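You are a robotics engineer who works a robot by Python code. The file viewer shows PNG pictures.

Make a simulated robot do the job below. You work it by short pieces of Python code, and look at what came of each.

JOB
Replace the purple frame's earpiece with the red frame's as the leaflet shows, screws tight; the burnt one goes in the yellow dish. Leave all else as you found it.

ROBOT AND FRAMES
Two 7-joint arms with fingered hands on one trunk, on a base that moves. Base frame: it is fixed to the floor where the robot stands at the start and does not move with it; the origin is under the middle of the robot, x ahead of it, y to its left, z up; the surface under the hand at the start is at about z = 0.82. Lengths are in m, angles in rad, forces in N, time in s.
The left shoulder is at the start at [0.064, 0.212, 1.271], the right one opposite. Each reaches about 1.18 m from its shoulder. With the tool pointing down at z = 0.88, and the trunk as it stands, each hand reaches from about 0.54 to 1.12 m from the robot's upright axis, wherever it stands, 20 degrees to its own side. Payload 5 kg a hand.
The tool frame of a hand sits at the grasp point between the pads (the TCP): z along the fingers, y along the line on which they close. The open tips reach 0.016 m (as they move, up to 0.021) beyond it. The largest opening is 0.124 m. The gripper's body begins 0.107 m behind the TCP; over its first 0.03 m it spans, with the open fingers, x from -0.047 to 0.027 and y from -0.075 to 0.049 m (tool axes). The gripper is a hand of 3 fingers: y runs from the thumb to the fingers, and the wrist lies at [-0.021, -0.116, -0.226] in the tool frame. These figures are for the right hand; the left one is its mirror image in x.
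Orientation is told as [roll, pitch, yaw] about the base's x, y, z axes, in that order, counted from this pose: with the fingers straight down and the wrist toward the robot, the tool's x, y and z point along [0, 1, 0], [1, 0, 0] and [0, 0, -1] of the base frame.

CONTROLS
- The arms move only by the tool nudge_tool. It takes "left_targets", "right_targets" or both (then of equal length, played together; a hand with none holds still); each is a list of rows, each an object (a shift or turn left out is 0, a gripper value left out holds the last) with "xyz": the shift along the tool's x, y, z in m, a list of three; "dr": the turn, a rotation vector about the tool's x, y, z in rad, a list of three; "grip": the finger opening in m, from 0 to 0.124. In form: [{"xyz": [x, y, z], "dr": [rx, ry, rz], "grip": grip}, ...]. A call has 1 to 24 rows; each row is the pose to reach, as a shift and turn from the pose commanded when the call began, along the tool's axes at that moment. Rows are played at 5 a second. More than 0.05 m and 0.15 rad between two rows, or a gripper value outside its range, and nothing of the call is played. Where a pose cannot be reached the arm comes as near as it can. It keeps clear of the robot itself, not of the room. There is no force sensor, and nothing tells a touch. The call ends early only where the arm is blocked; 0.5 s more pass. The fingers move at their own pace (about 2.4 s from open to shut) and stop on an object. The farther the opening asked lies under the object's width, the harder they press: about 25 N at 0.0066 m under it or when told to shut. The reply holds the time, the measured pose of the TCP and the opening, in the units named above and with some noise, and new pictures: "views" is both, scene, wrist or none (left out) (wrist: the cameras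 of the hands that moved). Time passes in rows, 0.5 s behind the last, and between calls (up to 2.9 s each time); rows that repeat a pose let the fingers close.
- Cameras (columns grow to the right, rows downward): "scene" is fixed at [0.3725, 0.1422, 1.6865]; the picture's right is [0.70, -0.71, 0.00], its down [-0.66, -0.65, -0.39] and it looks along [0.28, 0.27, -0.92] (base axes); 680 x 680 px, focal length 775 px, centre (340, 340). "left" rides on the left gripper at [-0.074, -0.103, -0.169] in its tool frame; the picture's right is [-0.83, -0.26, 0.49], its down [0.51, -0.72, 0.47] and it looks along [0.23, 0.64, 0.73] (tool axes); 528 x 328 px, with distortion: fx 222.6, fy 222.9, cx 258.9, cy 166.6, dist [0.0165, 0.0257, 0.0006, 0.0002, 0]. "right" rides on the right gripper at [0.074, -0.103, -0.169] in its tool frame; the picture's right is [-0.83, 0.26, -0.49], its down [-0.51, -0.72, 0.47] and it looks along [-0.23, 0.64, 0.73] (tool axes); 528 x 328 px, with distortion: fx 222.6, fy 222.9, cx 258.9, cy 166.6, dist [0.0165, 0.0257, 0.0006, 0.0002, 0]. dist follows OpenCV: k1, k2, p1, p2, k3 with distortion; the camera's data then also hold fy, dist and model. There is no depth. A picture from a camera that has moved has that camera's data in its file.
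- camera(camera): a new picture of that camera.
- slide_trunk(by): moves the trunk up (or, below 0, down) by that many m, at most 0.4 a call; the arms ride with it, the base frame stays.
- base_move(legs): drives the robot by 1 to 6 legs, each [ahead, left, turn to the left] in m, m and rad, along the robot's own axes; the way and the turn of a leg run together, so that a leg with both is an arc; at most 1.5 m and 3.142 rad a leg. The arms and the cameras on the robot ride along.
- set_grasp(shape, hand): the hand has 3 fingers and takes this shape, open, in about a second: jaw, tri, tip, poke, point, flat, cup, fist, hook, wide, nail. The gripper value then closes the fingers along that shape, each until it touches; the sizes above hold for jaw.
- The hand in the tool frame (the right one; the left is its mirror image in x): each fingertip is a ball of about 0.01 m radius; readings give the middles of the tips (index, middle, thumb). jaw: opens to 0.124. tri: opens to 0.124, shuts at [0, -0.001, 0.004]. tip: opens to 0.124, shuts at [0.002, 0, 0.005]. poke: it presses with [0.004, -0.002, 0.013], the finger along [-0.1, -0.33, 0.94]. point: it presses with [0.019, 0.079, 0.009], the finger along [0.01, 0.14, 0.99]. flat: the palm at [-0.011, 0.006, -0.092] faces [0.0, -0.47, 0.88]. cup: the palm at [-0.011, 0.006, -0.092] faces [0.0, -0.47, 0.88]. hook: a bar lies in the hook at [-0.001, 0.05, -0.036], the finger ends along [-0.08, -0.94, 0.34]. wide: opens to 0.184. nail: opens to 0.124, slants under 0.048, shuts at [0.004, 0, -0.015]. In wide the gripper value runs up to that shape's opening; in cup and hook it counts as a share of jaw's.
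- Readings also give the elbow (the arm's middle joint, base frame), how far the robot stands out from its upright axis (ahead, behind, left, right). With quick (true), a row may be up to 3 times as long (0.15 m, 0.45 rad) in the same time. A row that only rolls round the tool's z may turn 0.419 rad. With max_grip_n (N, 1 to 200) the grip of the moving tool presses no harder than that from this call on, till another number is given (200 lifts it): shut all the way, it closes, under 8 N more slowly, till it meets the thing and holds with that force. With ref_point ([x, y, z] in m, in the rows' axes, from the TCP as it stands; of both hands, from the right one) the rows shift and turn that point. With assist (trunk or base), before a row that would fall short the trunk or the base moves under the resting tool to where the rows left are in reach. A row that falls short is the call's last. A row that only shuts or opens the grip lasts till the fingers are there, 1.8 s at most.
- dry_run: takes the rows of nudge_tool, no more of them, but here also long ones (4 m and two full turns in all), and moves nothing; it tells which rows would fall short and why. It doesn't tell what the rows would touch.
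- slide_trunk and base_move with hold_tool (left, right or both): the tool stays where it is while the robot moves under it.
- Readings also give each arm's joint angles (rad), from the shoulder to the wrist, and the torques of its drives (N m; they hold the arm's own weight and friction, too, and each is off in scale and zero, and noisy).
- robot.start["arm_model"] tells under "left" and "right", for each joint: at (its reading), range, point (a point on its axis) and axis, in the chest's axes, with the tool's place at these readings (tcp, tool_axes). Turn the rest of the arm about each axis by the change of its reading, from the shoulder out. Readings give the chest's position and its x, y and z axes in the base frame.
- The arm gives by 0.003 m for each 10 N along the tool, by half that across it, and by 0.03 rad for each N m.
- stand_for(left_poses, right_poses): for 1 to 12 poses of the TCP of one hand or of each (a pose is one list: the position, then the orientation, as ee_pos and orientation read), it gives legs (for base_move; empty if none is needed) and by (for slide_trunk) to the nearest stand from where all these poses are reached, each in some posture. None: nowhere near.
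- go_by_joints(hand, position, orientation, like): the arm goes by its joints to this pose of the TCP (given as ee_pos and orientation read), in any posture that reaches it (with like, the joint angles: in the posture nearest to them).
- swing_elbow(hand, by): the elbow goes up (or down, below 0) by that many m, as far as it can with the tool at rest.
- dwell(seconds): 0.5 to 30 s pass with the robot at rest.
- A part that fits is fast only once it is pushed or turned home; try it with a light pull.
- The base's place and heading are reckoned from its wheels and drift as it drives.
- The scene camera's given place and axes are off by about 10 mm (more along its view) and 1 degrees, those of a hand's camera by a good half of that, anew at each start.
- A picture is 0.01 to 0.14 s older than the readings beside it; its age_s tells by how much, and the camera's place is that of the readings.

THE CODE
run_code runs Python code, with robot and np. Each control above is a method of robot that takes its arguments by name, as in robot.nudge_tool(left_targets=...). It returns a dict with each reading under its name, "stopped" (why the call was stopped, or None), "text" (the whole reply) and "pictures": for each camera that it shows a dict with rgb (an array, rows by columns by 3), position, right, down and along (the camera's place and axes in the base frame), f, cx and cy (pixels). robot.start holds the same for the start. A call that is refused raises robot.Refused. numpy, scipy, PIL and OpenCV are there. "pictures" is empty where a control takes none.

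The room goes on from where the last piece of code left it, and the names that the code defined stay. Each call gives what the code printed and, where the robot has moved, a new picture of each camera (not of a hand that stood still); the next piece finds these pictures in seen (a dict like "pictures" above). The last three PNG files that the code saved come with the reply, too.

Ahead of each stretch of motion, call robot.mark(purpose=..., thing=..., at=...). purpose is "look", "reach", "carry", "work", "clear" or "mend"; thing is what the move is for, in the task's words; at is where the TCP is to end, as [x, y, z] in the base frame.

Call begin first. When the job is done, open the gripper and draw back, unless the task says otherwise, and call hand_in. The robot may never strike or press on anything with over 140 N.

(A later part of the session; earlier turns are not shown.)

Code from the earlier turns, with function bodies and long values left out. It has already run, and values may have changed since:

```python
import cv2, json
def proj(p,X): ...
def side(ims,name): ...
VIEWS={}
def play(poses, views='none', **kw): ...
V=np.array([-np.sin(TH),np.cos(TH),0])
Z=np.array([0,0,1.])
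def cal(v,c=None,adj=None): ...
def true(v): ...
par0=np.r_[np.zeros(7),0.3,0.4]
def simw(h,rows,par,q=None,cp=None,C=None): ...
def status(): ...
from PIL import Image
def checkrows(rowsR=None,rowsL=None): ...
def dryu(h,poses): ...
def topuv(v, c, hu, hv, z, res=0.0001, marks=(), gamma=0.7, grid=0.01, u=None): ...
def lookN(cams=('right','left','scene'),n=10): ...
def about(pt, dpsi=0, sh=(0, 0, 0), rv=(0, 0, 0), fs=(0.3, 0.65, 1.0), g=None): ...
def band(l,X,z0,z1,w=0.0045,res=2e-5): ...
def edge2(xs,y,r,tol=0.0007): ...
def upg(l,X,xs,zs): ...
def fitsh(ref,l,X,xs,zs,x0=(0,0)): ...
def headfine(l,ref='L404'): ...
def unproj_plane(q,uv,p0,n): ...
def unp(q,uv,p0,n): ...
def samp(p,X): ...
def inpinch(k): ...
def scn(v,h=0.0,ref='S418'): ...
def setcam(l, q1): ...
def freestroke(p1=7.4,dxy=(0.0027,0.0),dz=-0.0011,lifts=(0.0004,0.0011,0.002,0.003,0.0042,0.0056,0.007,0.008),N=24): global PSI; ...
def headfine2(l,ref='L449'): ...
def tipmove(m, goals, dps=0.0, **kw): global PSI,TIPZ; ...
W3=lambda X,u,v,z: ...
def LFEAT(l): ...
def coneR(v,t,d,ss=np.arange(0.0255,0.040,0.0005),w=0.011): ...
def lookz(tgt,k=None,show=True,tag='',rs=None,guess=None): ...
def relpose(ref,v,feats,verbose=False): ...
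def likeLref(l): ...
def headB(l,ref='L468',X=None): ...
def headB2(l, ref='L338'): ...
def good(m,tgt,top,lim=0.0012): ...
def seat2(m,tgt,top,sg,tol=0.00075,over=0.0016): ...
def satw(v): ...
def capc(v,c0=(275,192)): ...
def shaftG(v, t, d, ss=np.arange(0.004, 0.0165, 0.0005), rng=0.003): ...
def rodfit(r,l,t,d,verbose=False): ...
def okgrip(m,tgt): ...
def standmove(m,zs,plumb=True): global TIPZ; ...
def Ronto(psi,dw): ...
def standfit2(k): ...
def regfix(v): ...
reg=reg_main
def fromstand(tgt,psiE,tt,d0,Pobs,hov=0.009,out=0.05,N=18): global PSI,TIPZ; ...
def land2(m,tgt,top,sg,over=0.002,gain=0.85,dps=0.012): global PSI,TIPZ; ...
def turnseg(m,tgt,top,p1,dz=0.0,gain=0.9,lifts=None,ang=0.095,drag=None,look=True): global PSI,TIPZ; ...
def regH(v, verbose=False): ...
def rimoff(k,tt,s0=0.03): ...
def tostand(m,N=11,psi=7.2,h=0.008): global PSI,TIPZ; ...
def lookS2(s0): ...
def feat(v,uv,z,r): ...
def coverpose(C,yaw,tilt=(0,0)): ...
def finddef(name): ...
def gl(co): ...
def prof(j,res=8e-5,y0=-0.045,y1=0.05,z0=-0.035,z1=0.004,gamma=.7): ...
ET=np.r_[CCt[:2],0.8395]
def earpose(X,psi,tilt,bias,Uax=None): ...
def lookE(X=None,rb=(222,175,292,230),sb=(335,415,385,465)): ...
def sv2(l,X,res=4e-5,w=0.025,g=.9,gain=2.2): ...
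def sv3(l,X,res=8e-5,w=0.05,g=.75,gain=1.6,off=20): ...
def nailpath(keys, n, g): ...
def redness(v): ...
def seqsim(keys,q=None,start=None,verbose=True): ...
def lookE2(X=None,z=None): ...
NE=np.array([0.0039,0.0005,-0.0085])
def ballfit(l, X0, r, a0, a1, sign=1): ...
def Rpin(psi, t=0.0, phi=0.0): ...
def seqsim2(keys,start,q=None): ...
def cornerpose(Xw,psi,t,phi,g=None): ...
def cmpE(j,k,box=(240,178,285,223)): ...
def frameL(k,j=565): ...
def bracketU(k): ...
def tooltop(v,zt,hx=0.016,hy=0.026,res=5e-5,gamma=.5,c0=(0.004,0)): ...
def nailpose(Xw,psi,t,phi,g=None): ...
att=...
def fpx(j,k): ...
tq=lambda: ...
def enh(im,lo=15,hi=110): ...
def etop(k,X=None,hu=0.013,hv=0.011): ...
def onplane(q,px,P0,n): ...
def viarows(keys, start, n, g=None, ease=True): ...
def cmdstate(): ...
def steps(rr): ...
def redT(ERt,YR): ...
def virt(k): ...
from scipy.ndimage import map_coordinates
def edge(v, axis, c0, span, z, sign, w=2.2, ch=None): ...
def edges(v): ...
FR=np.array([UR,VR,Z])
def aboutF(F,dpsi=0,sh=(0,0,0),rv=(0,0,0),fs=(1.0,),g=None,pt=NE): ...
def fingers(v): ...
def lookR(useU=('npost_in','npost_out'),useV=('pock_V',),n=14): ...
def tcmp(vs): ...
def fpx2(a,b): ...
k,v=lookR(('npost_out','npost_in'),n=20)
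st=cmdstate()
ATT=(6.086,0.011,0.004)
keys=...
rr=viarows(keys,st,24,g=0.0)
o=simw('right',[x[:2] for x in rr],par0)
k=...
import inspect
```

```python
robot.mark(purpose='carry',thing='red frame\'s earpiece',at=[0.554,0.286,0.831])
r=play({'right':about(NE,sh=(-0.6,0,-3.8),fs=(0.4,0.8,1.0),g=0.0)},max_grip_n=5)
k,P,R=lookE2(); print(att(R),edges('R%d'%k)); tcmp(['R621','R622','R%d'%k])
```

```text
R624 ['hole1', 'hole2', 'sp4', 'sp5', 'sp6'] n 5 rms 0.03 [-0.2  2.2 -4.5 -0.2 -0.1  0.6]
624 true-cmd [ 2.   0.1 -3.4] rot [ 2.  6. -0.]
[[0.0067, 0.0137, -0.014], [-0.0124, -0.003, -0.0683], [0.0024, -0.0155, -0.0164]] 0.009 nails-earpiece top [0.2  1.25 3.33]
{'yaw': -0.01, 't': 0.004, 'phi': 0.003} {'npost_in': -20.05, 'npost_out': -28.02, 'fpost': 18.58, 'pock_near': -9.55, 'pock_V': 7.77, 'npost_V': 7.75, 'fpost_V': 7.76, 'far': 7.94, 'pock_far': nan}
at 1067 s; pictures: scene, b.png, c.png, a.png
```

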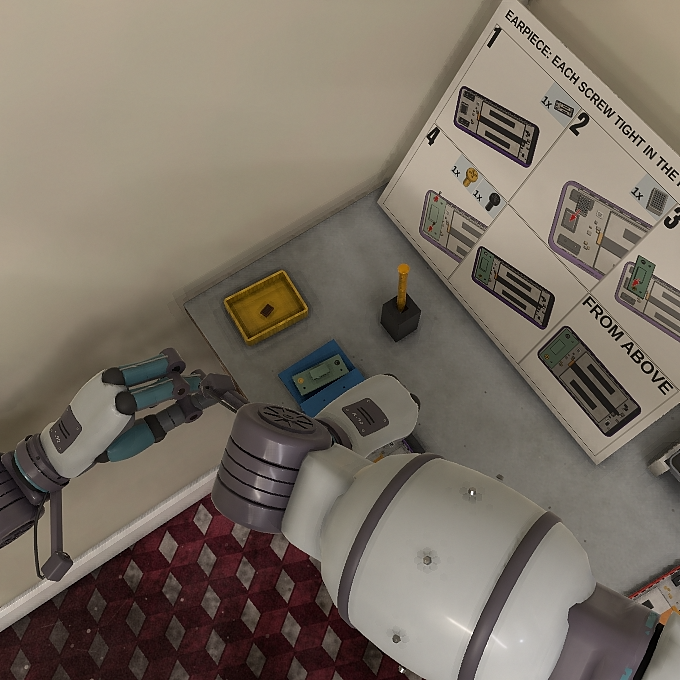

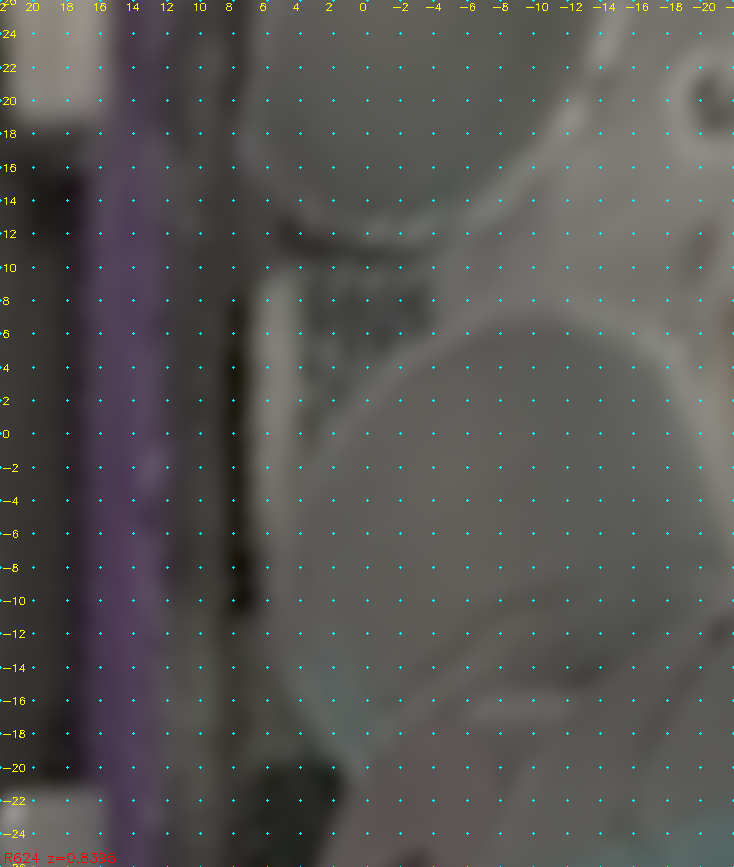

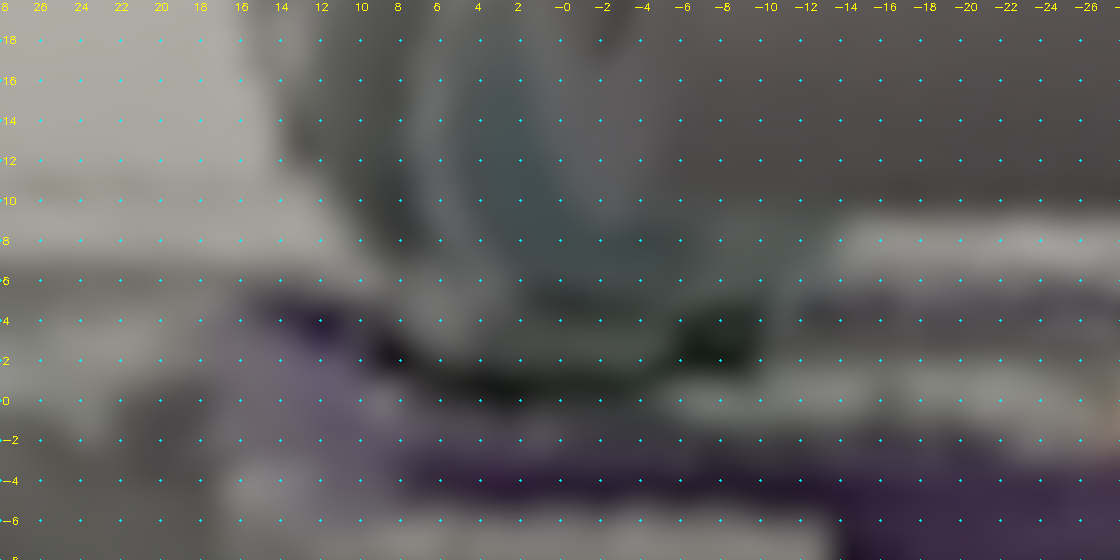

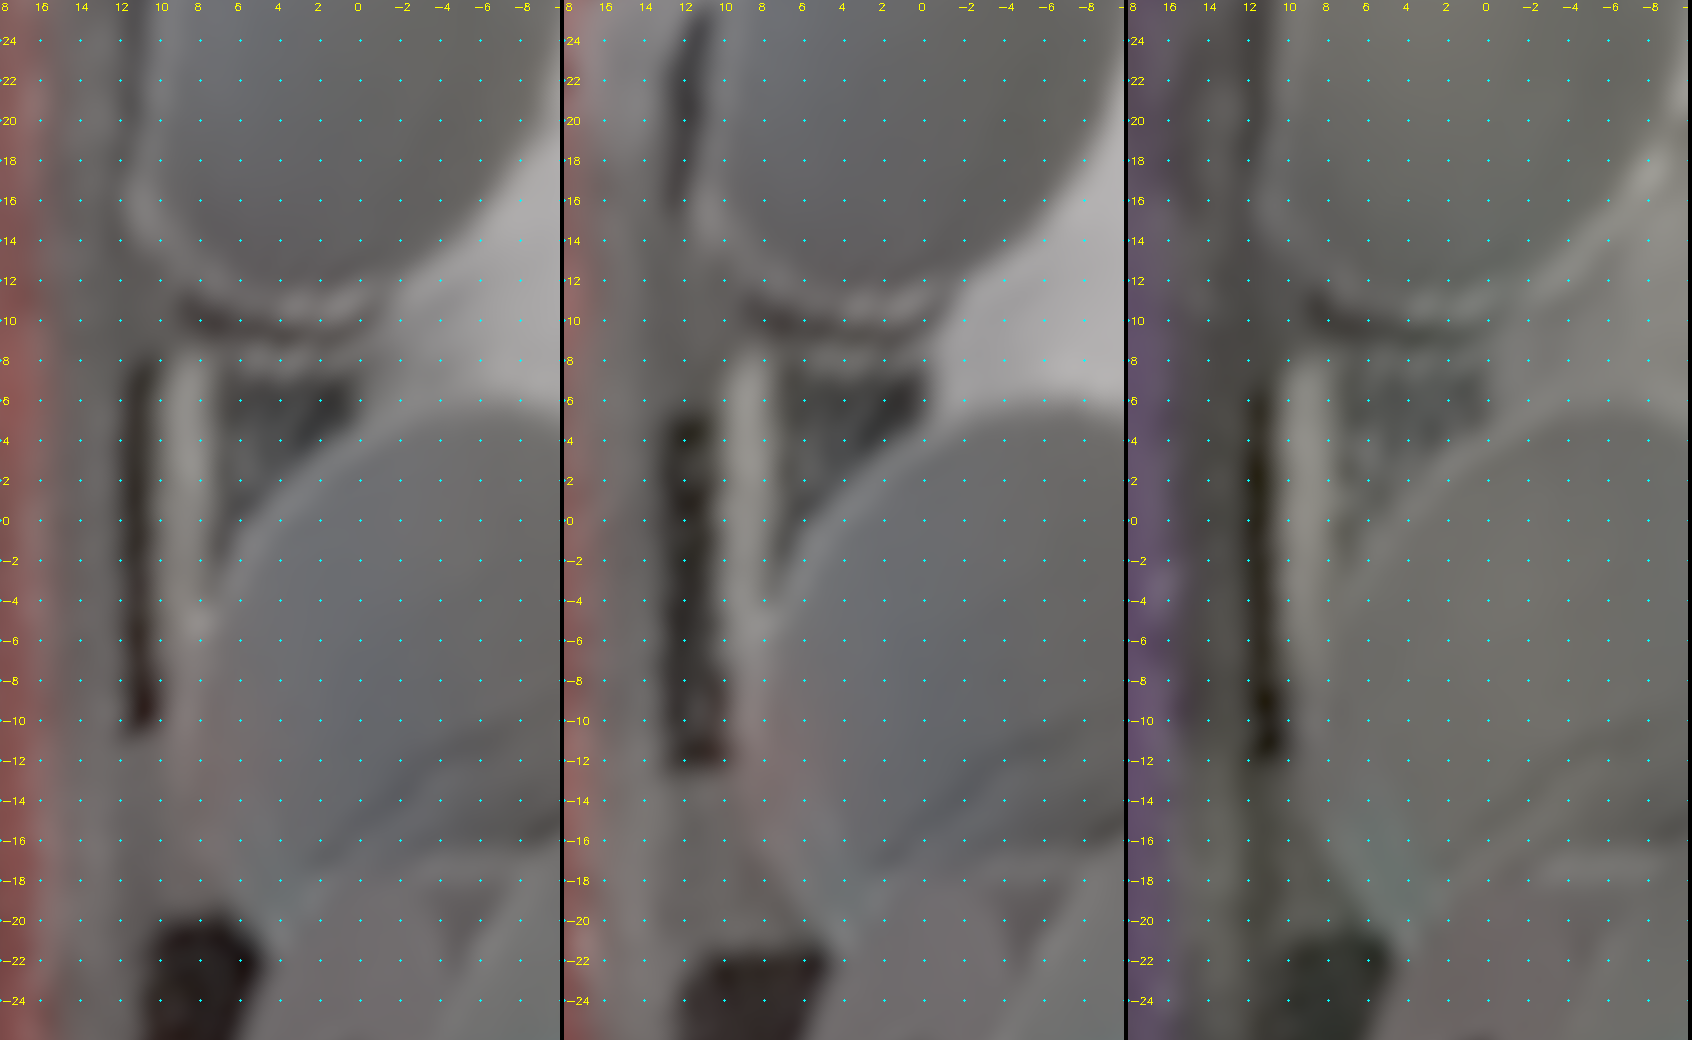

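```python
r=play({'right':about(NE,sh=(0.3,-0.8,-1.8),fs=(0.5,1.0),g=0.0)},max_grip_n=5)
k,P,R=lookE2(); print(att(R),edges('R%d'%k)); tcmp(['R621','R622','R%d'%k])
```

```text
R625 ['hole1', 'hole2', 'sp4', 'sp5', 'sp6'] n 5 rms 0.07 [ 0.3  2.6 -3.1 -0.1  0.   0.6]
625 true-cmd [ 2.   0.5 -2.5] rot [2. 5. 0.]
[[0.0067, 0.0137, -0.014], [-0.0124, -0.003, -0.0683], [0.0024, -0.0155, -0.0164]] 0.009 nails-earpiece top [0.35 0.79 2.4 ]
{'yaw': -0.01, 't': 0.005, 'phi': 0.003} {'npost_in': -20.01, 'npost_out': -27.97, 'fpost': 19.09, 'pock_near': -9.7, 'pock_V': 7.68, 'npost_V': 7.71, 'fpost_V': 7.74, 'far': 7.51, 'pock_far': nan}
at 1068 s; pictures: scene, b.png, c.png, a.png
```

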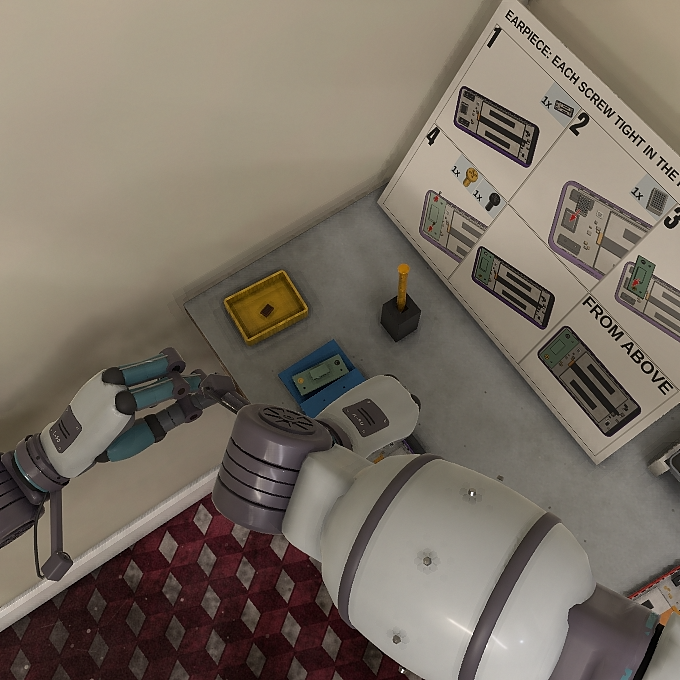

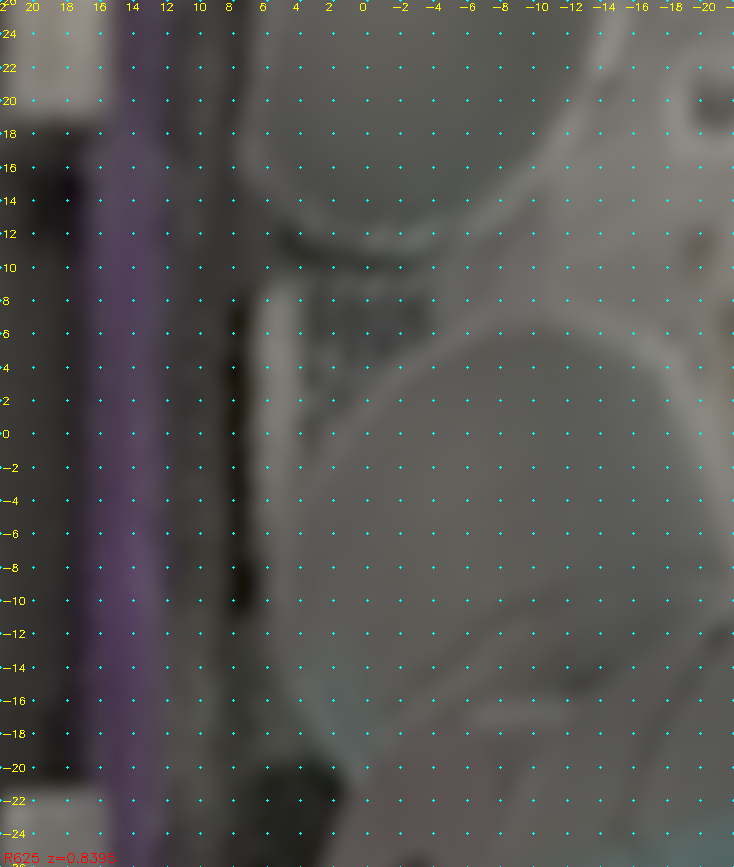

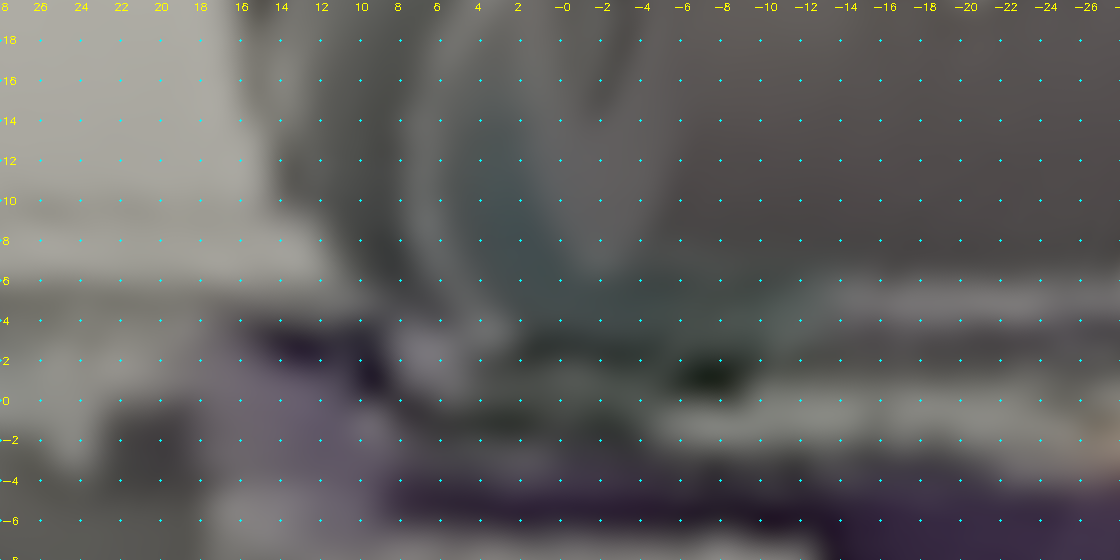

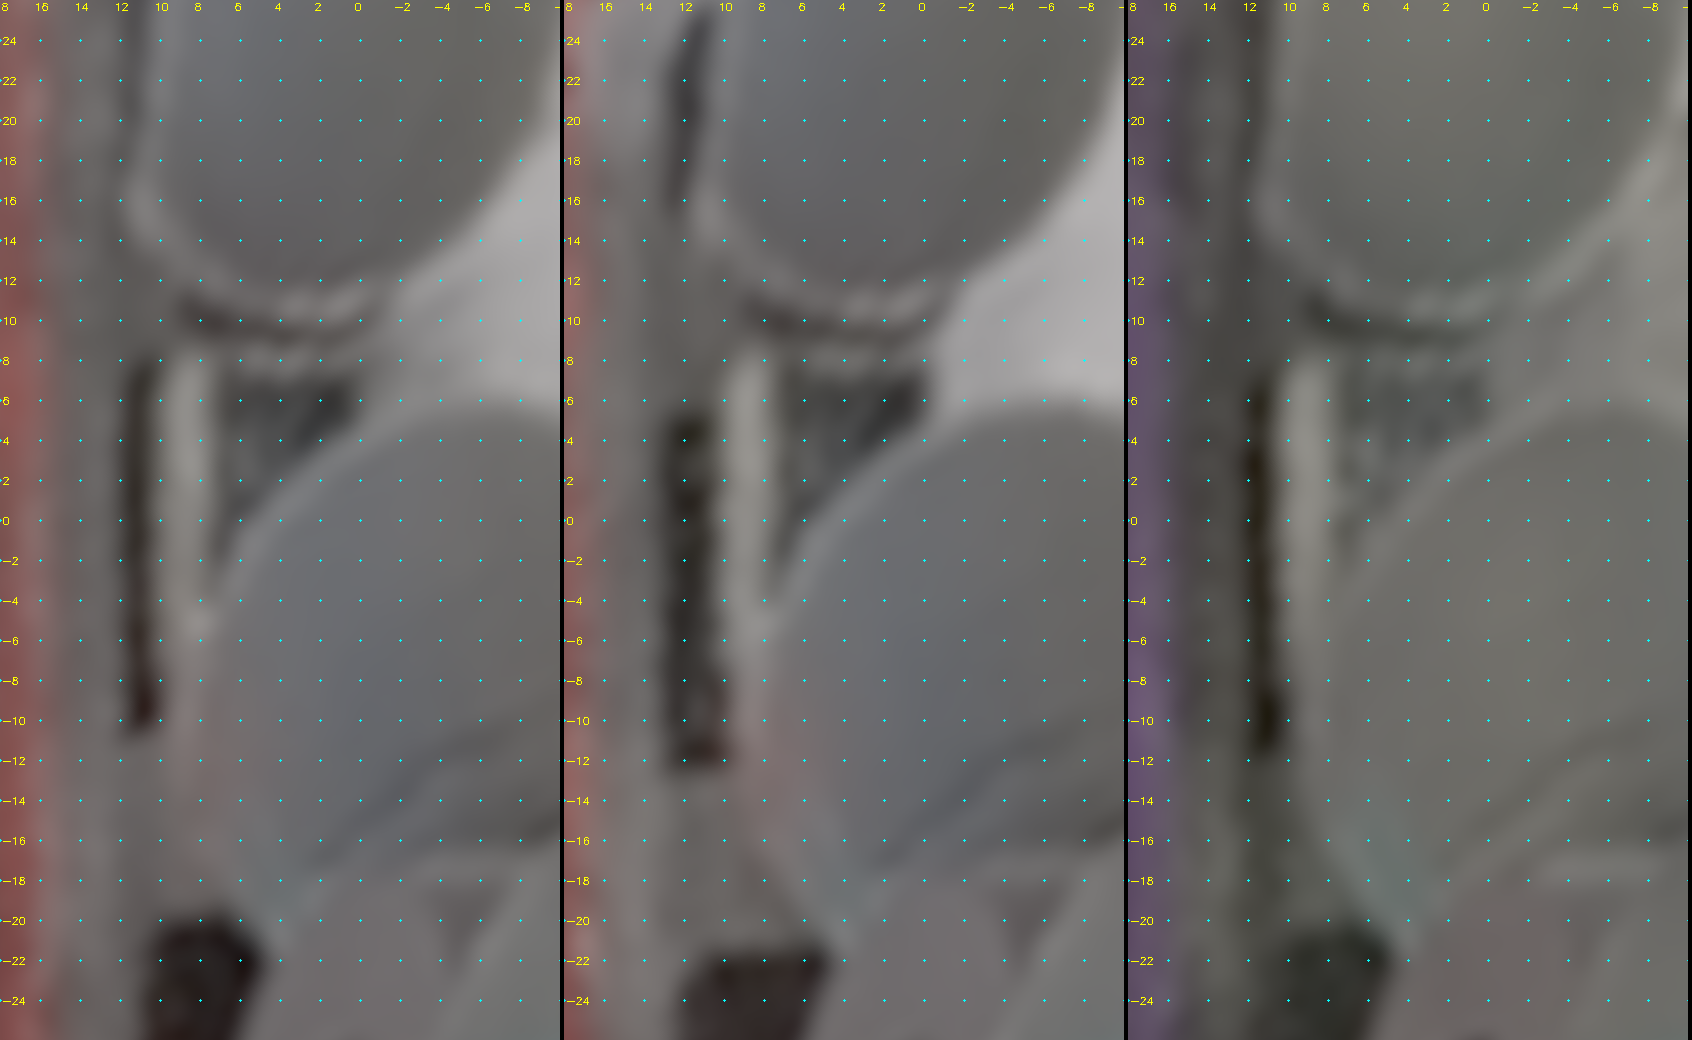

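```python
def tprof(v,xs,ys,zt=-0.0076):
    P_,R_=true(v); q=cal(v); A_,B_=np.meshgrid(xs,ys,indexing='ij')
    X=P_+1e-3*(A_[...,None]*R_[:,0]+B_[...,None]*R_[:,1])+zt*R_[:,2]; uv=proj(q,X)
    return map_coordinates(VIEWS[v]['fl'].mean(2),[uv[...,1],uv[...,0]],order=3)
xs=np.arange(3,16,0.05)
import matplotlib; matplotlib.use('Agg'); import matplotlib.pyplot as plt
fig,ax=plt.subplots(3,1,figsize=(12,11))
for v in ['R620','R621','R622','R623','R624','R625']:
    p=tprof(v,xs,np.linspace(2,6,9)).mean(1); ax[0].plot(xs,p/p.max(),label=v)
    ys=np.arange(2,16,0.05); p=tprof(v,np.linspace(2,5,7),ys).mean(0); ax[1].plot(ys,p/p.max())
    ys=np.arange(-16,16,0.05); p=tprof(v,np.linspace(10.8,11.4,3),ys).mean(0); ax[2].plot(ys,p/p.max())
ax[0].legend(); [a.grid() for a in ax]; fig.savefig('a.png')
```

```text
Traceback (most recent call last):
  File "code685", line 6, in <module>
    import matplotlib; matplotlib.use('Agg'); import matplotlib.pyplot as plt
    ^^^^^^^^^^^^^^^^^
ModuleNotFoundError: No module named 'matplotlib'
at 1068 s; pictures: none, as the robot has not moved
```

```python
def plotc(curves,w=1200,h=330):
    im=np.full((h,w,3),255,np.uint8); cols=[(255,0,0),(0,160,0),(0,0,255),(200,150,0),(200,0,200),(0,170,170),(0,0,0)]
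    x0=min(c[0].min() for c in curves); x1=max(c[0].max() for c in curves); y0=min(c[1].min() for c in curves); y1=max(c[1].max() for c in curves)
    for g in np.arange(np.ceil(x0),x1+.01): c=int((g-x0)/(x1-x0)*(w-1)); cv2.line(im,(c,0),(c,h),(220,220,220)); cv2.putText(im,'%d'%g,(c+2,h-4),0,.4,(0,0,0))
    for i,c in enumerate(curves):
        pts=np.c_[(c[0]-x0)/(x1-x0)*(w-1),(1-(c[1]-y0)/(y1-y0))*(h-20)+3].astype(np.int32); cv2.polylines(im,[pts],False,cols[i%7],1,cv2.LINE_AA); cv2.putText(im,c[2],(5,14+14*i),0,.45,cols[i%7])
    return im
A1=[];A2=[];A3=[]
for v in ['R620','R621','R622','R623','R624','R625']:
    p=tprof(v,xs,np.linspace(2,6,9)).mean(1); A1.append((xs,p/p.max(),v))
    ys=np.arange(2,16,0.05); p=tprof(v,np.linspace(2,5,7),ys).mean(0); A2.append((ys,p/p.max(),v))
    ys=np.arange(-16,16,0.05); p=tprof(v,np.linspace(10.8,11.4,3),ys).mean(0); A3.append((ys,p/p.max(),v))
Image.fromarray(np.vstack([plotc(a) for a in (A1,A2,A3)])).save('a.png')
```

```text
at 1068 s; pictures: a.png
```

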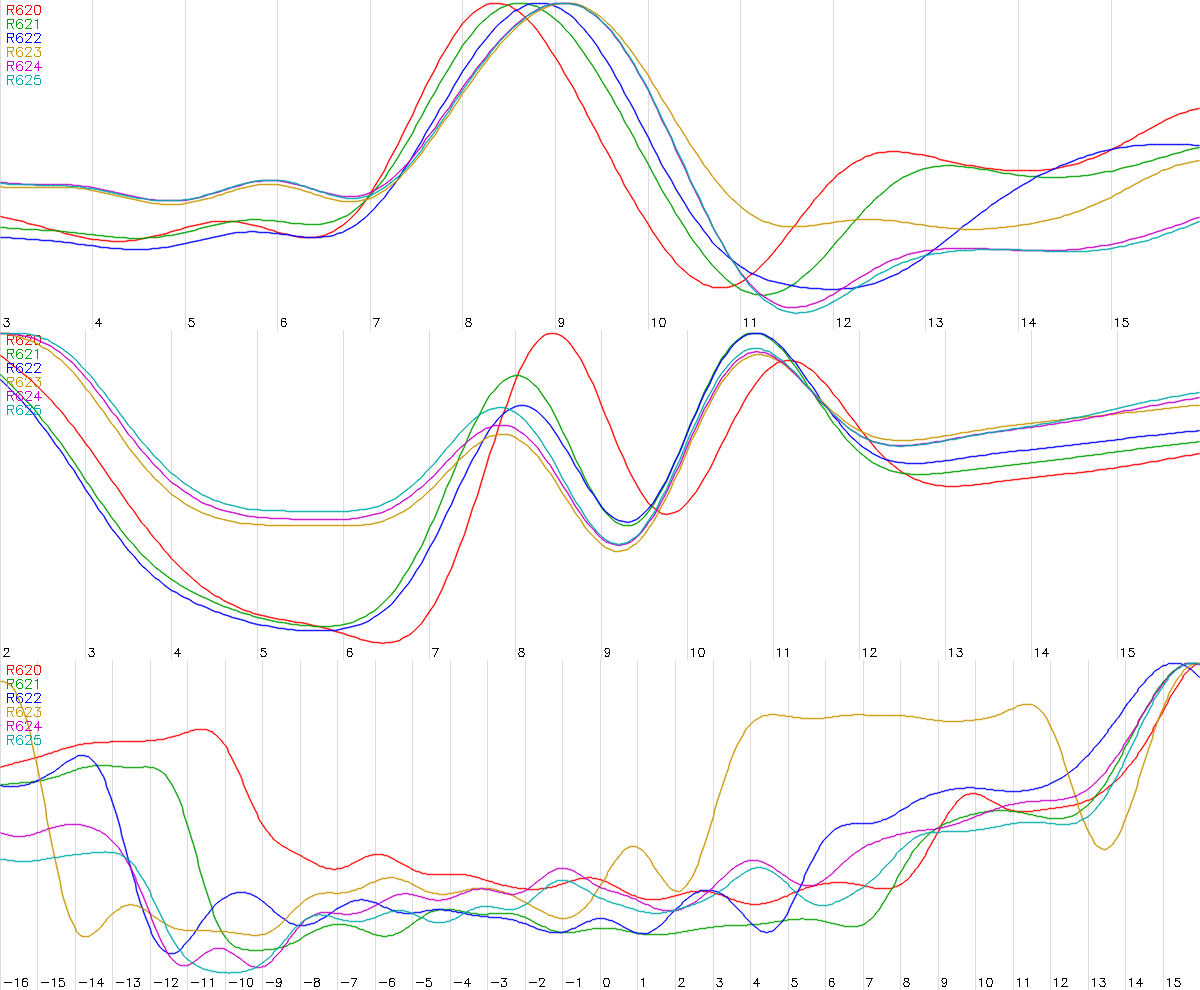

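```python
def earcmp(vs):
    A1=[];A2=[];A3=[]; xs=np.arange(3,16,0.05)
    for v in vs:
        p=tprof(v,xs,np.linspace(2,6,9)).mean(1); A1.append((xs,p/p.max(),v))
        ys=np.arange(2,16,0.05); p=tprof(v,np.linspace(2,5,7),ys).mean(0); A2.append((ys,p/p.max(),v))
        ys=np.arange(-30,16,0.05); p=tprof(v,np.linspace(10.8,11.4,3),ys).mean(0); A3.append((ys,p/p.max(),v))
    Image.fromarray(np.vstack([plotc(a) for a in (A1,A2,A3)])).save('c.png')
r=play({'right':about(NE,sh=(0.4,-0.75,-1.6),fs=(0.5,1.0),g=0.0)},max_grip_n=5)
k,P,R=lookE2(); print(att(R),edges('R%d'%k)); tcmp(['R621','R622','R%d'%k]); earcmp(['R620','R621','R622','R%d'%k])
```

```text
R626 ['hole1', 'hole2', 'sp4', 'sp5', 'sp6'] n 5 rms 0.06 [ 0.6  3.1 -2.4 -0.2 -0.2  0.9]
626 true-cmd [ 2.1  0.5 -2.2] rot [2. 6. 1.]
[[0.0067, 0.0137, -0.014], [-0.0124, -0.003, -0.0683], [0.0024, -0.0155, -0.0164]] 0.009 nails-earpiece top [0.87 0.06 1.1 ]
{'yaw': -0.009, 't': 0.004, 'phi': 0.003} {'npost_in': -19.89, 'npost_out': -27.87, 'fpost': 18.21, 'pock_near': -9.26, 'pock_V': 7.7, 'npost_V': 7.58, 'fpost_V': 7.71, 'far': 9.63, 'pock_far': 10.93}
at 1069 s; pictures: scene, b.png, a.png, c.png
```

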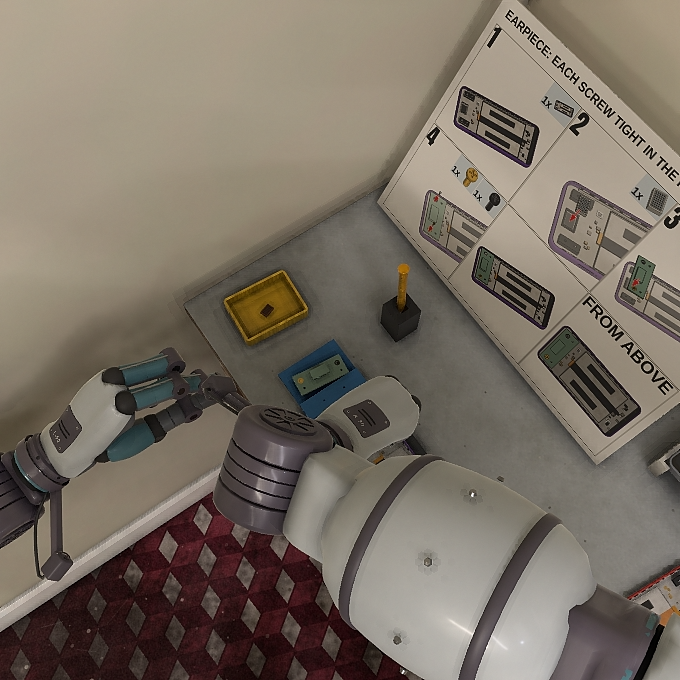

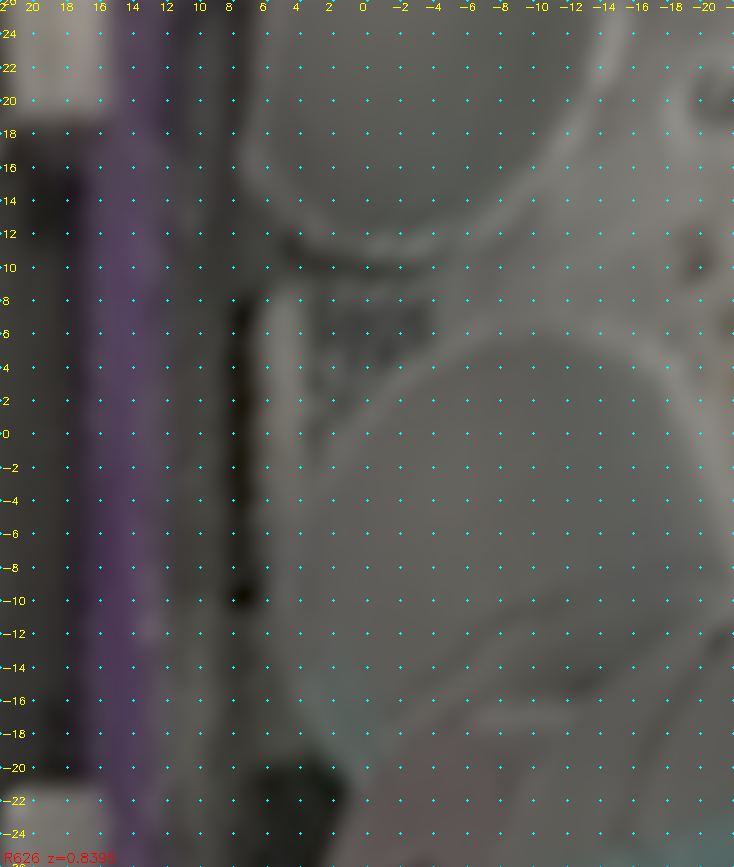

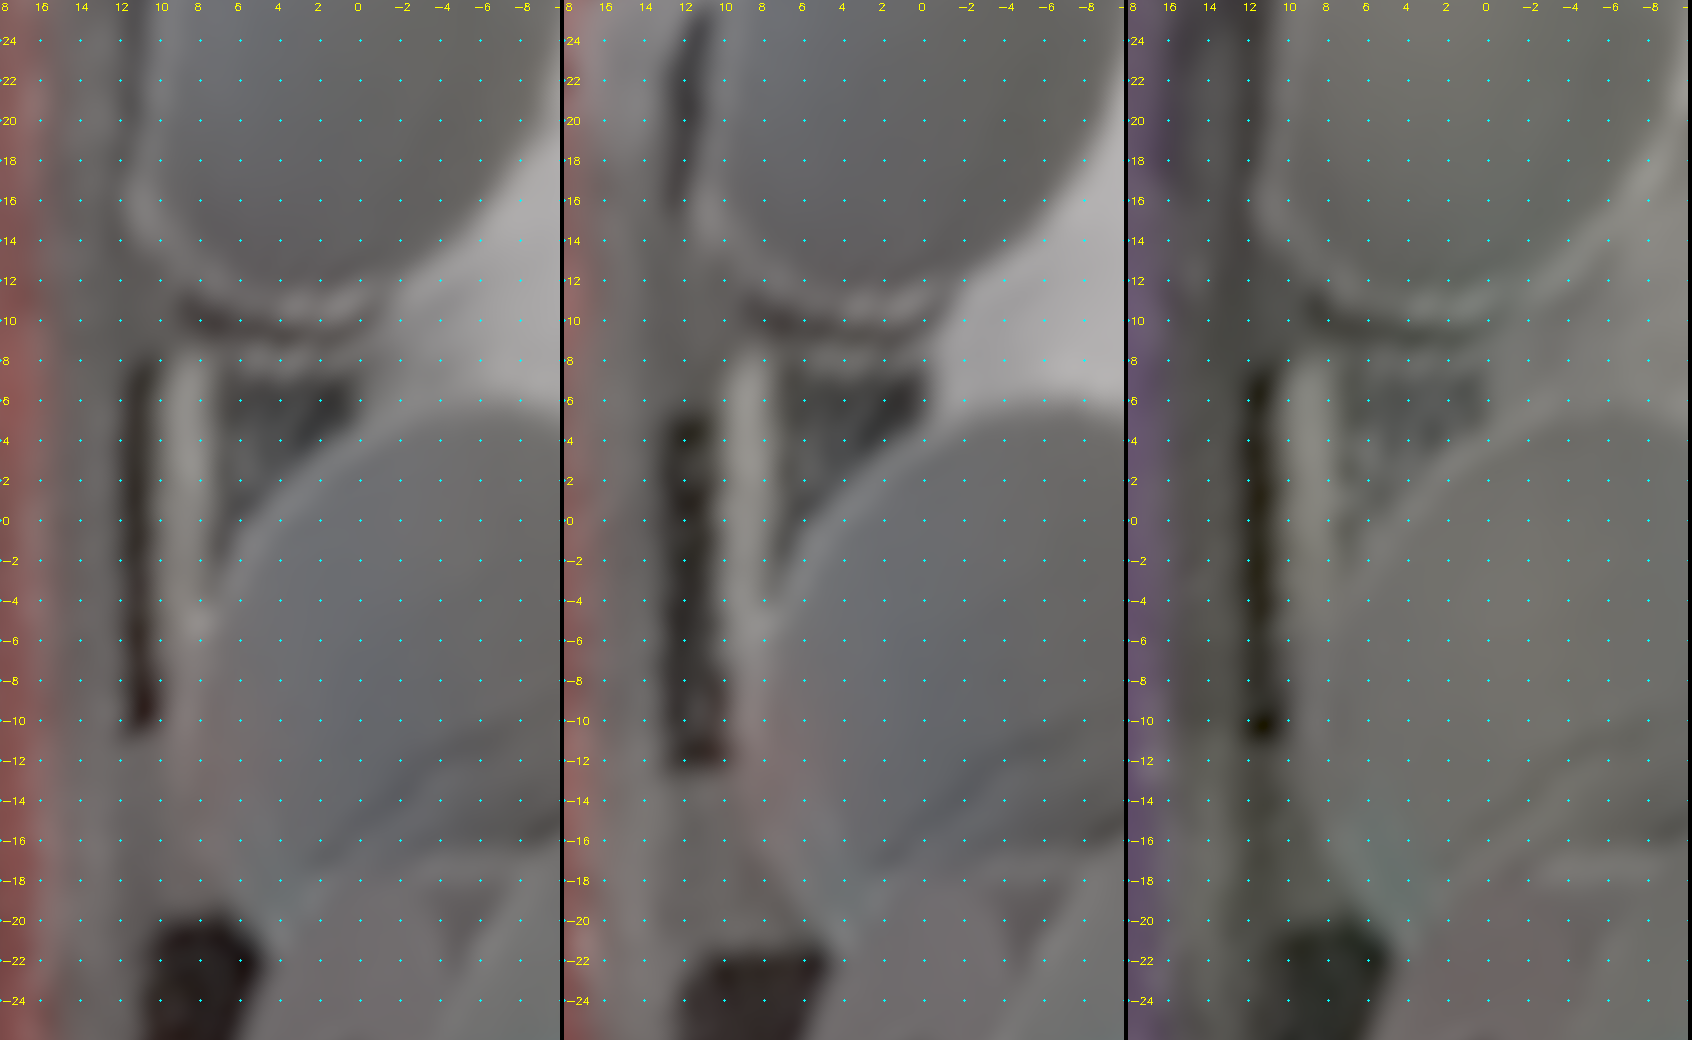

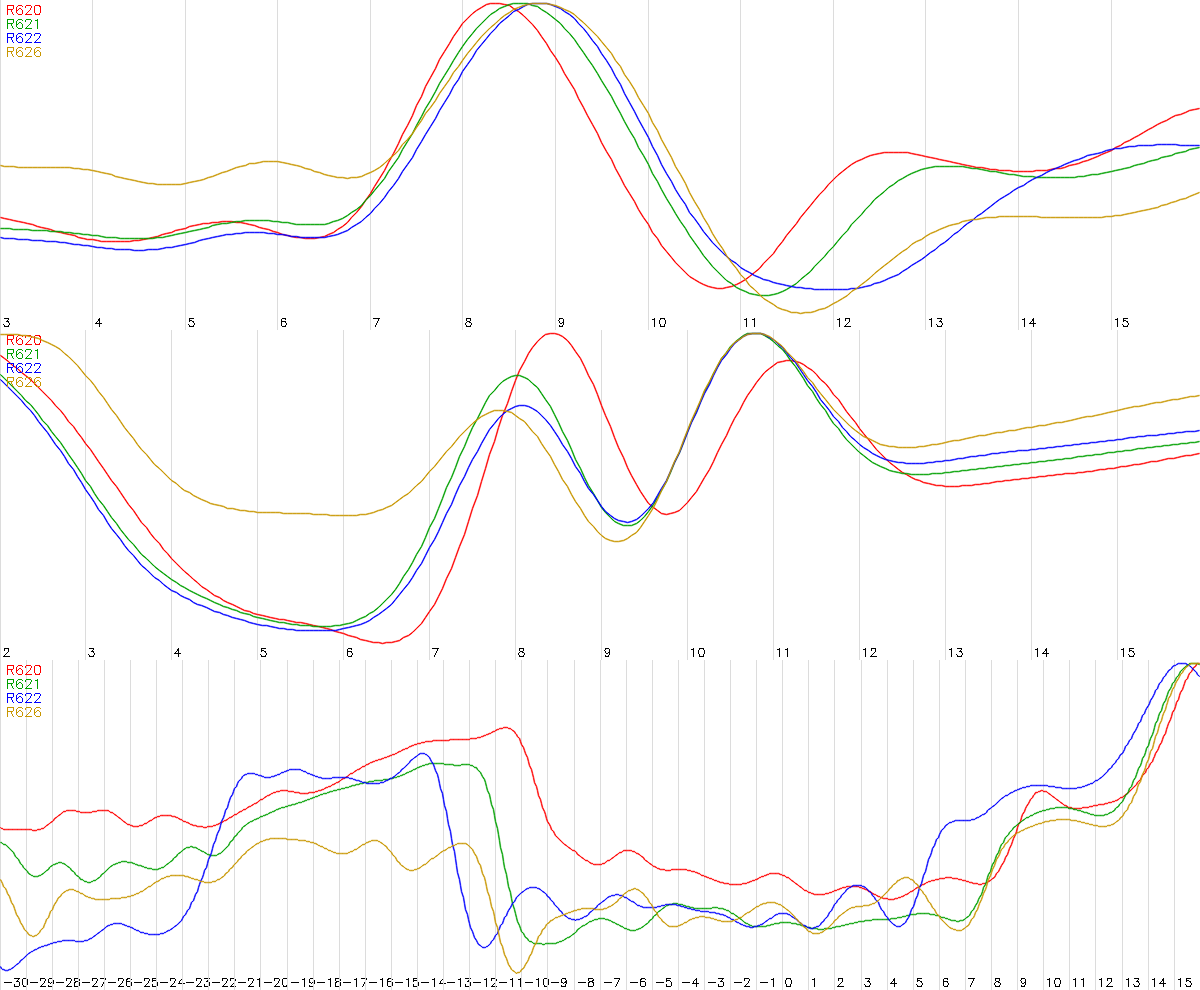

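```python
r=play({'right':about(NE,sh=(0,0,-3.0),fs=(0.35,0.7,1.0),g=0.0)},max_grip_n=5)
k,P,R=lookE2(); print(att(R),edges('R%d'%k),tq()); tcmp(['R620','R621','R%d'%k]); earcmp(['R620','R621','R626','R%d'%k])
```

```text
R627 ['hole1', 'hole2', 'sp4', 'sp5', 'sp6', 'pinb'] n 6 rms 0.09 [ 0.4  2.5 -2.8 -0.5  0.1  1.6]
627 true-cmd [ 2.2  0.5 -1.1] rot [2. 5. 1.]
[[0.0064, 0.014, -0.0153], [-0.0124, -0.003, -0.0683], [0.0024, -0.0155, -0.0164]] 0.0091 nails-earpiece top [ 0.98  0.04 -0.77]
{'yaw': -0.009, 't': 0.005, 'phi': 0.003} {'npost_in': -20.26, 'npost_out': -27.71, 'fpost': nan, 'pock_near': -8.7, 'pock_V': 7.83, 'npost_V': 7.99, 'fpost_V': 4.77, 'far': 9.14, 'pock_far': 11.05} [38.26, -1.5, 17.02, 0.9, -0.8, 0.48, 0.35]
at 1069 s; pictures: scene, b.png, a.png, c.png
```

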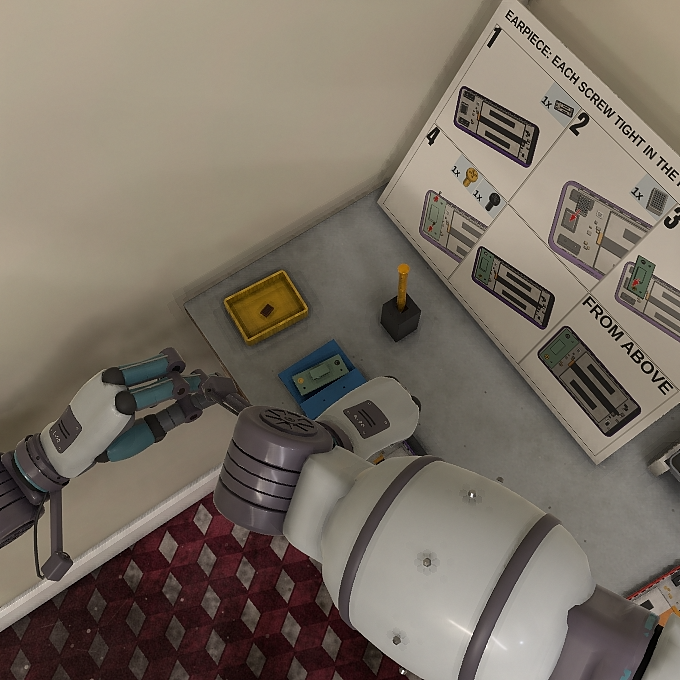

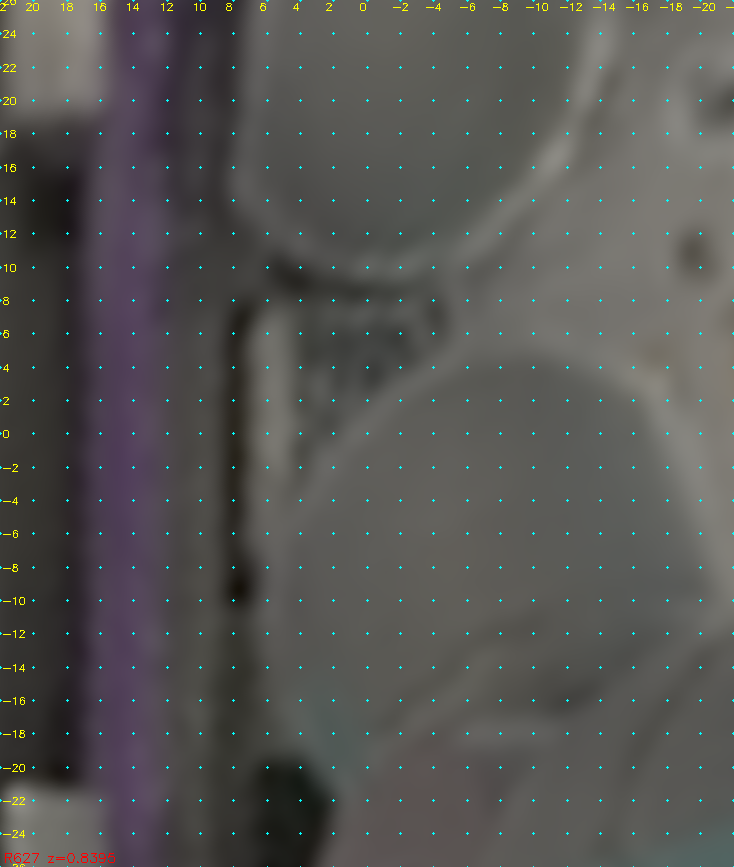

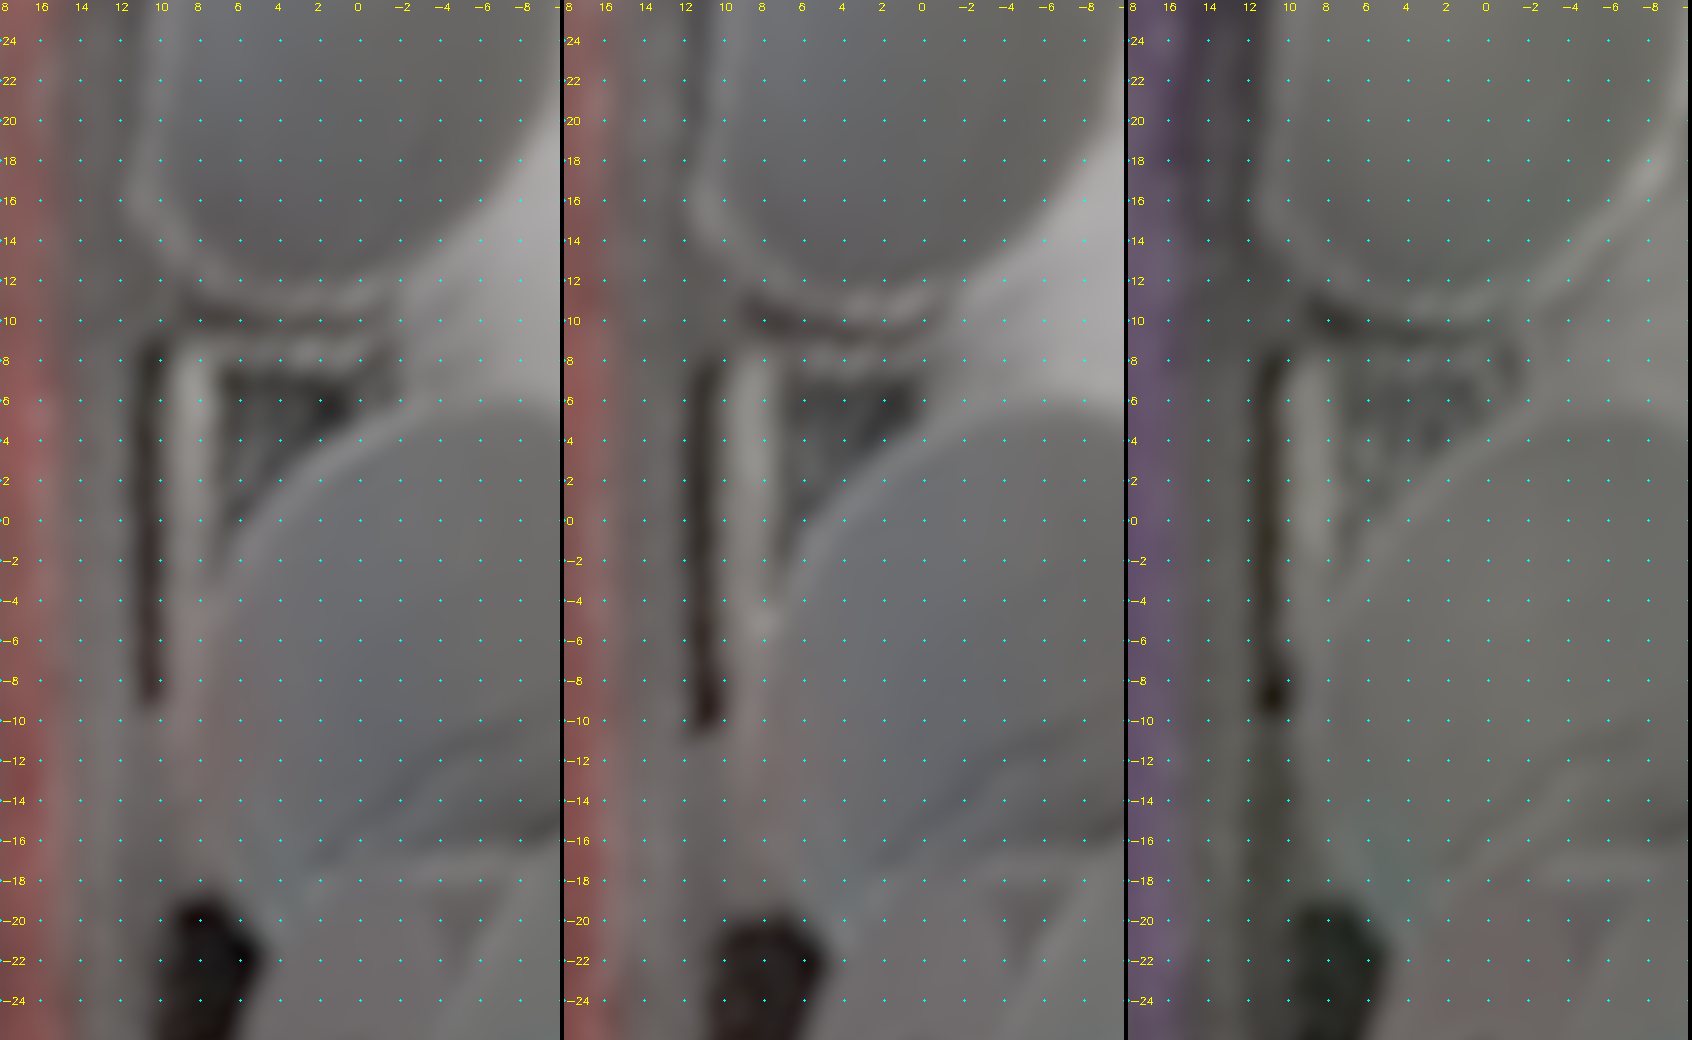

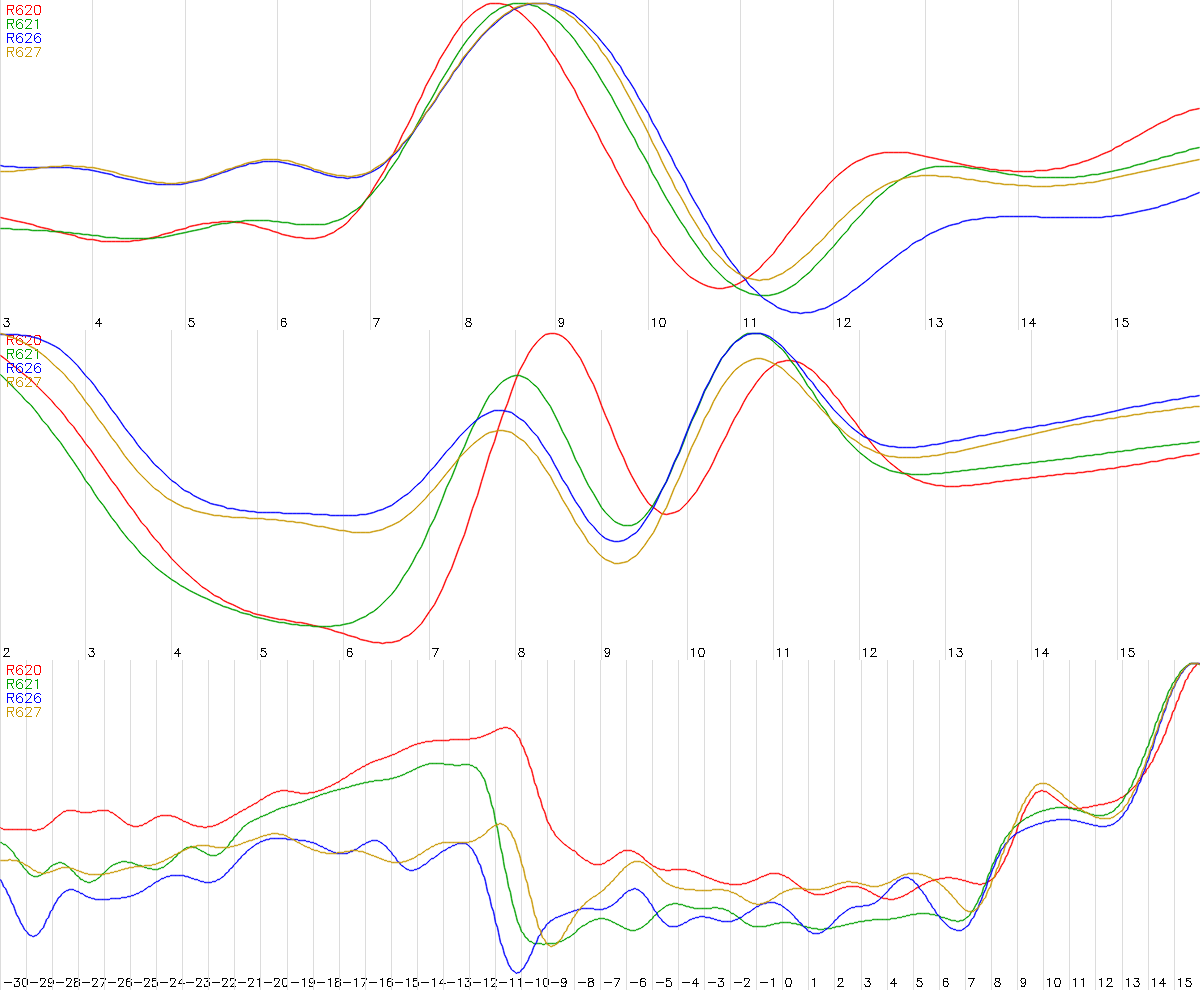

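```python
robot.mark(purpose='work',thing='red frame\'s earpiece',at=[0.554,0.285,0.830])
r=play({'right':about(NE,sh=(0,0,-0.9),fs=(1.0,),g=0.0)},max_grip_n=5)
k,P,R=lookE2(); print(att(R),edges('R%d'%k),tq()); tcmp(['R620','R627','R%d'%k]); earcmp(['R620','R621','R627','R%d'%k])
```

```text
R628 ['hole1', 'hole2', 'sp4', 'sp5', 'sp6'] n 5 rms 0.04 [ 0.1  2.4 -3.  -0.2 -0.   0.7]
628 true-cmd [ 2.1  0.5 -0.4] rot [3. 3. 1.]
[[0.0064, 0.014, -0.0153], [-0.0124, -0.003, -0.0683], [0.0024, -0.0155, -0.0164]] 0.0094 nails-earpiece top [ 0.88  0.01 -1.02]
{'yaw': -0.009, 't': 0.007, 'phi': 0.001} {'npost_in': -20.66, 'npost_out': -27.56, 'fpost': nan, 'pock_near': -8.89, 'pock_V': 7.87, 'npost_V': 6.0, 'fpost_V': 4.75, 'far': 8.8, 'pock_far': 11.05} [37.07, -1.97, 15.86, 0.17, -0.47, 0.36, 0.22]
at 1070 s; pictures: scene, b.png, a.png, c.png
```

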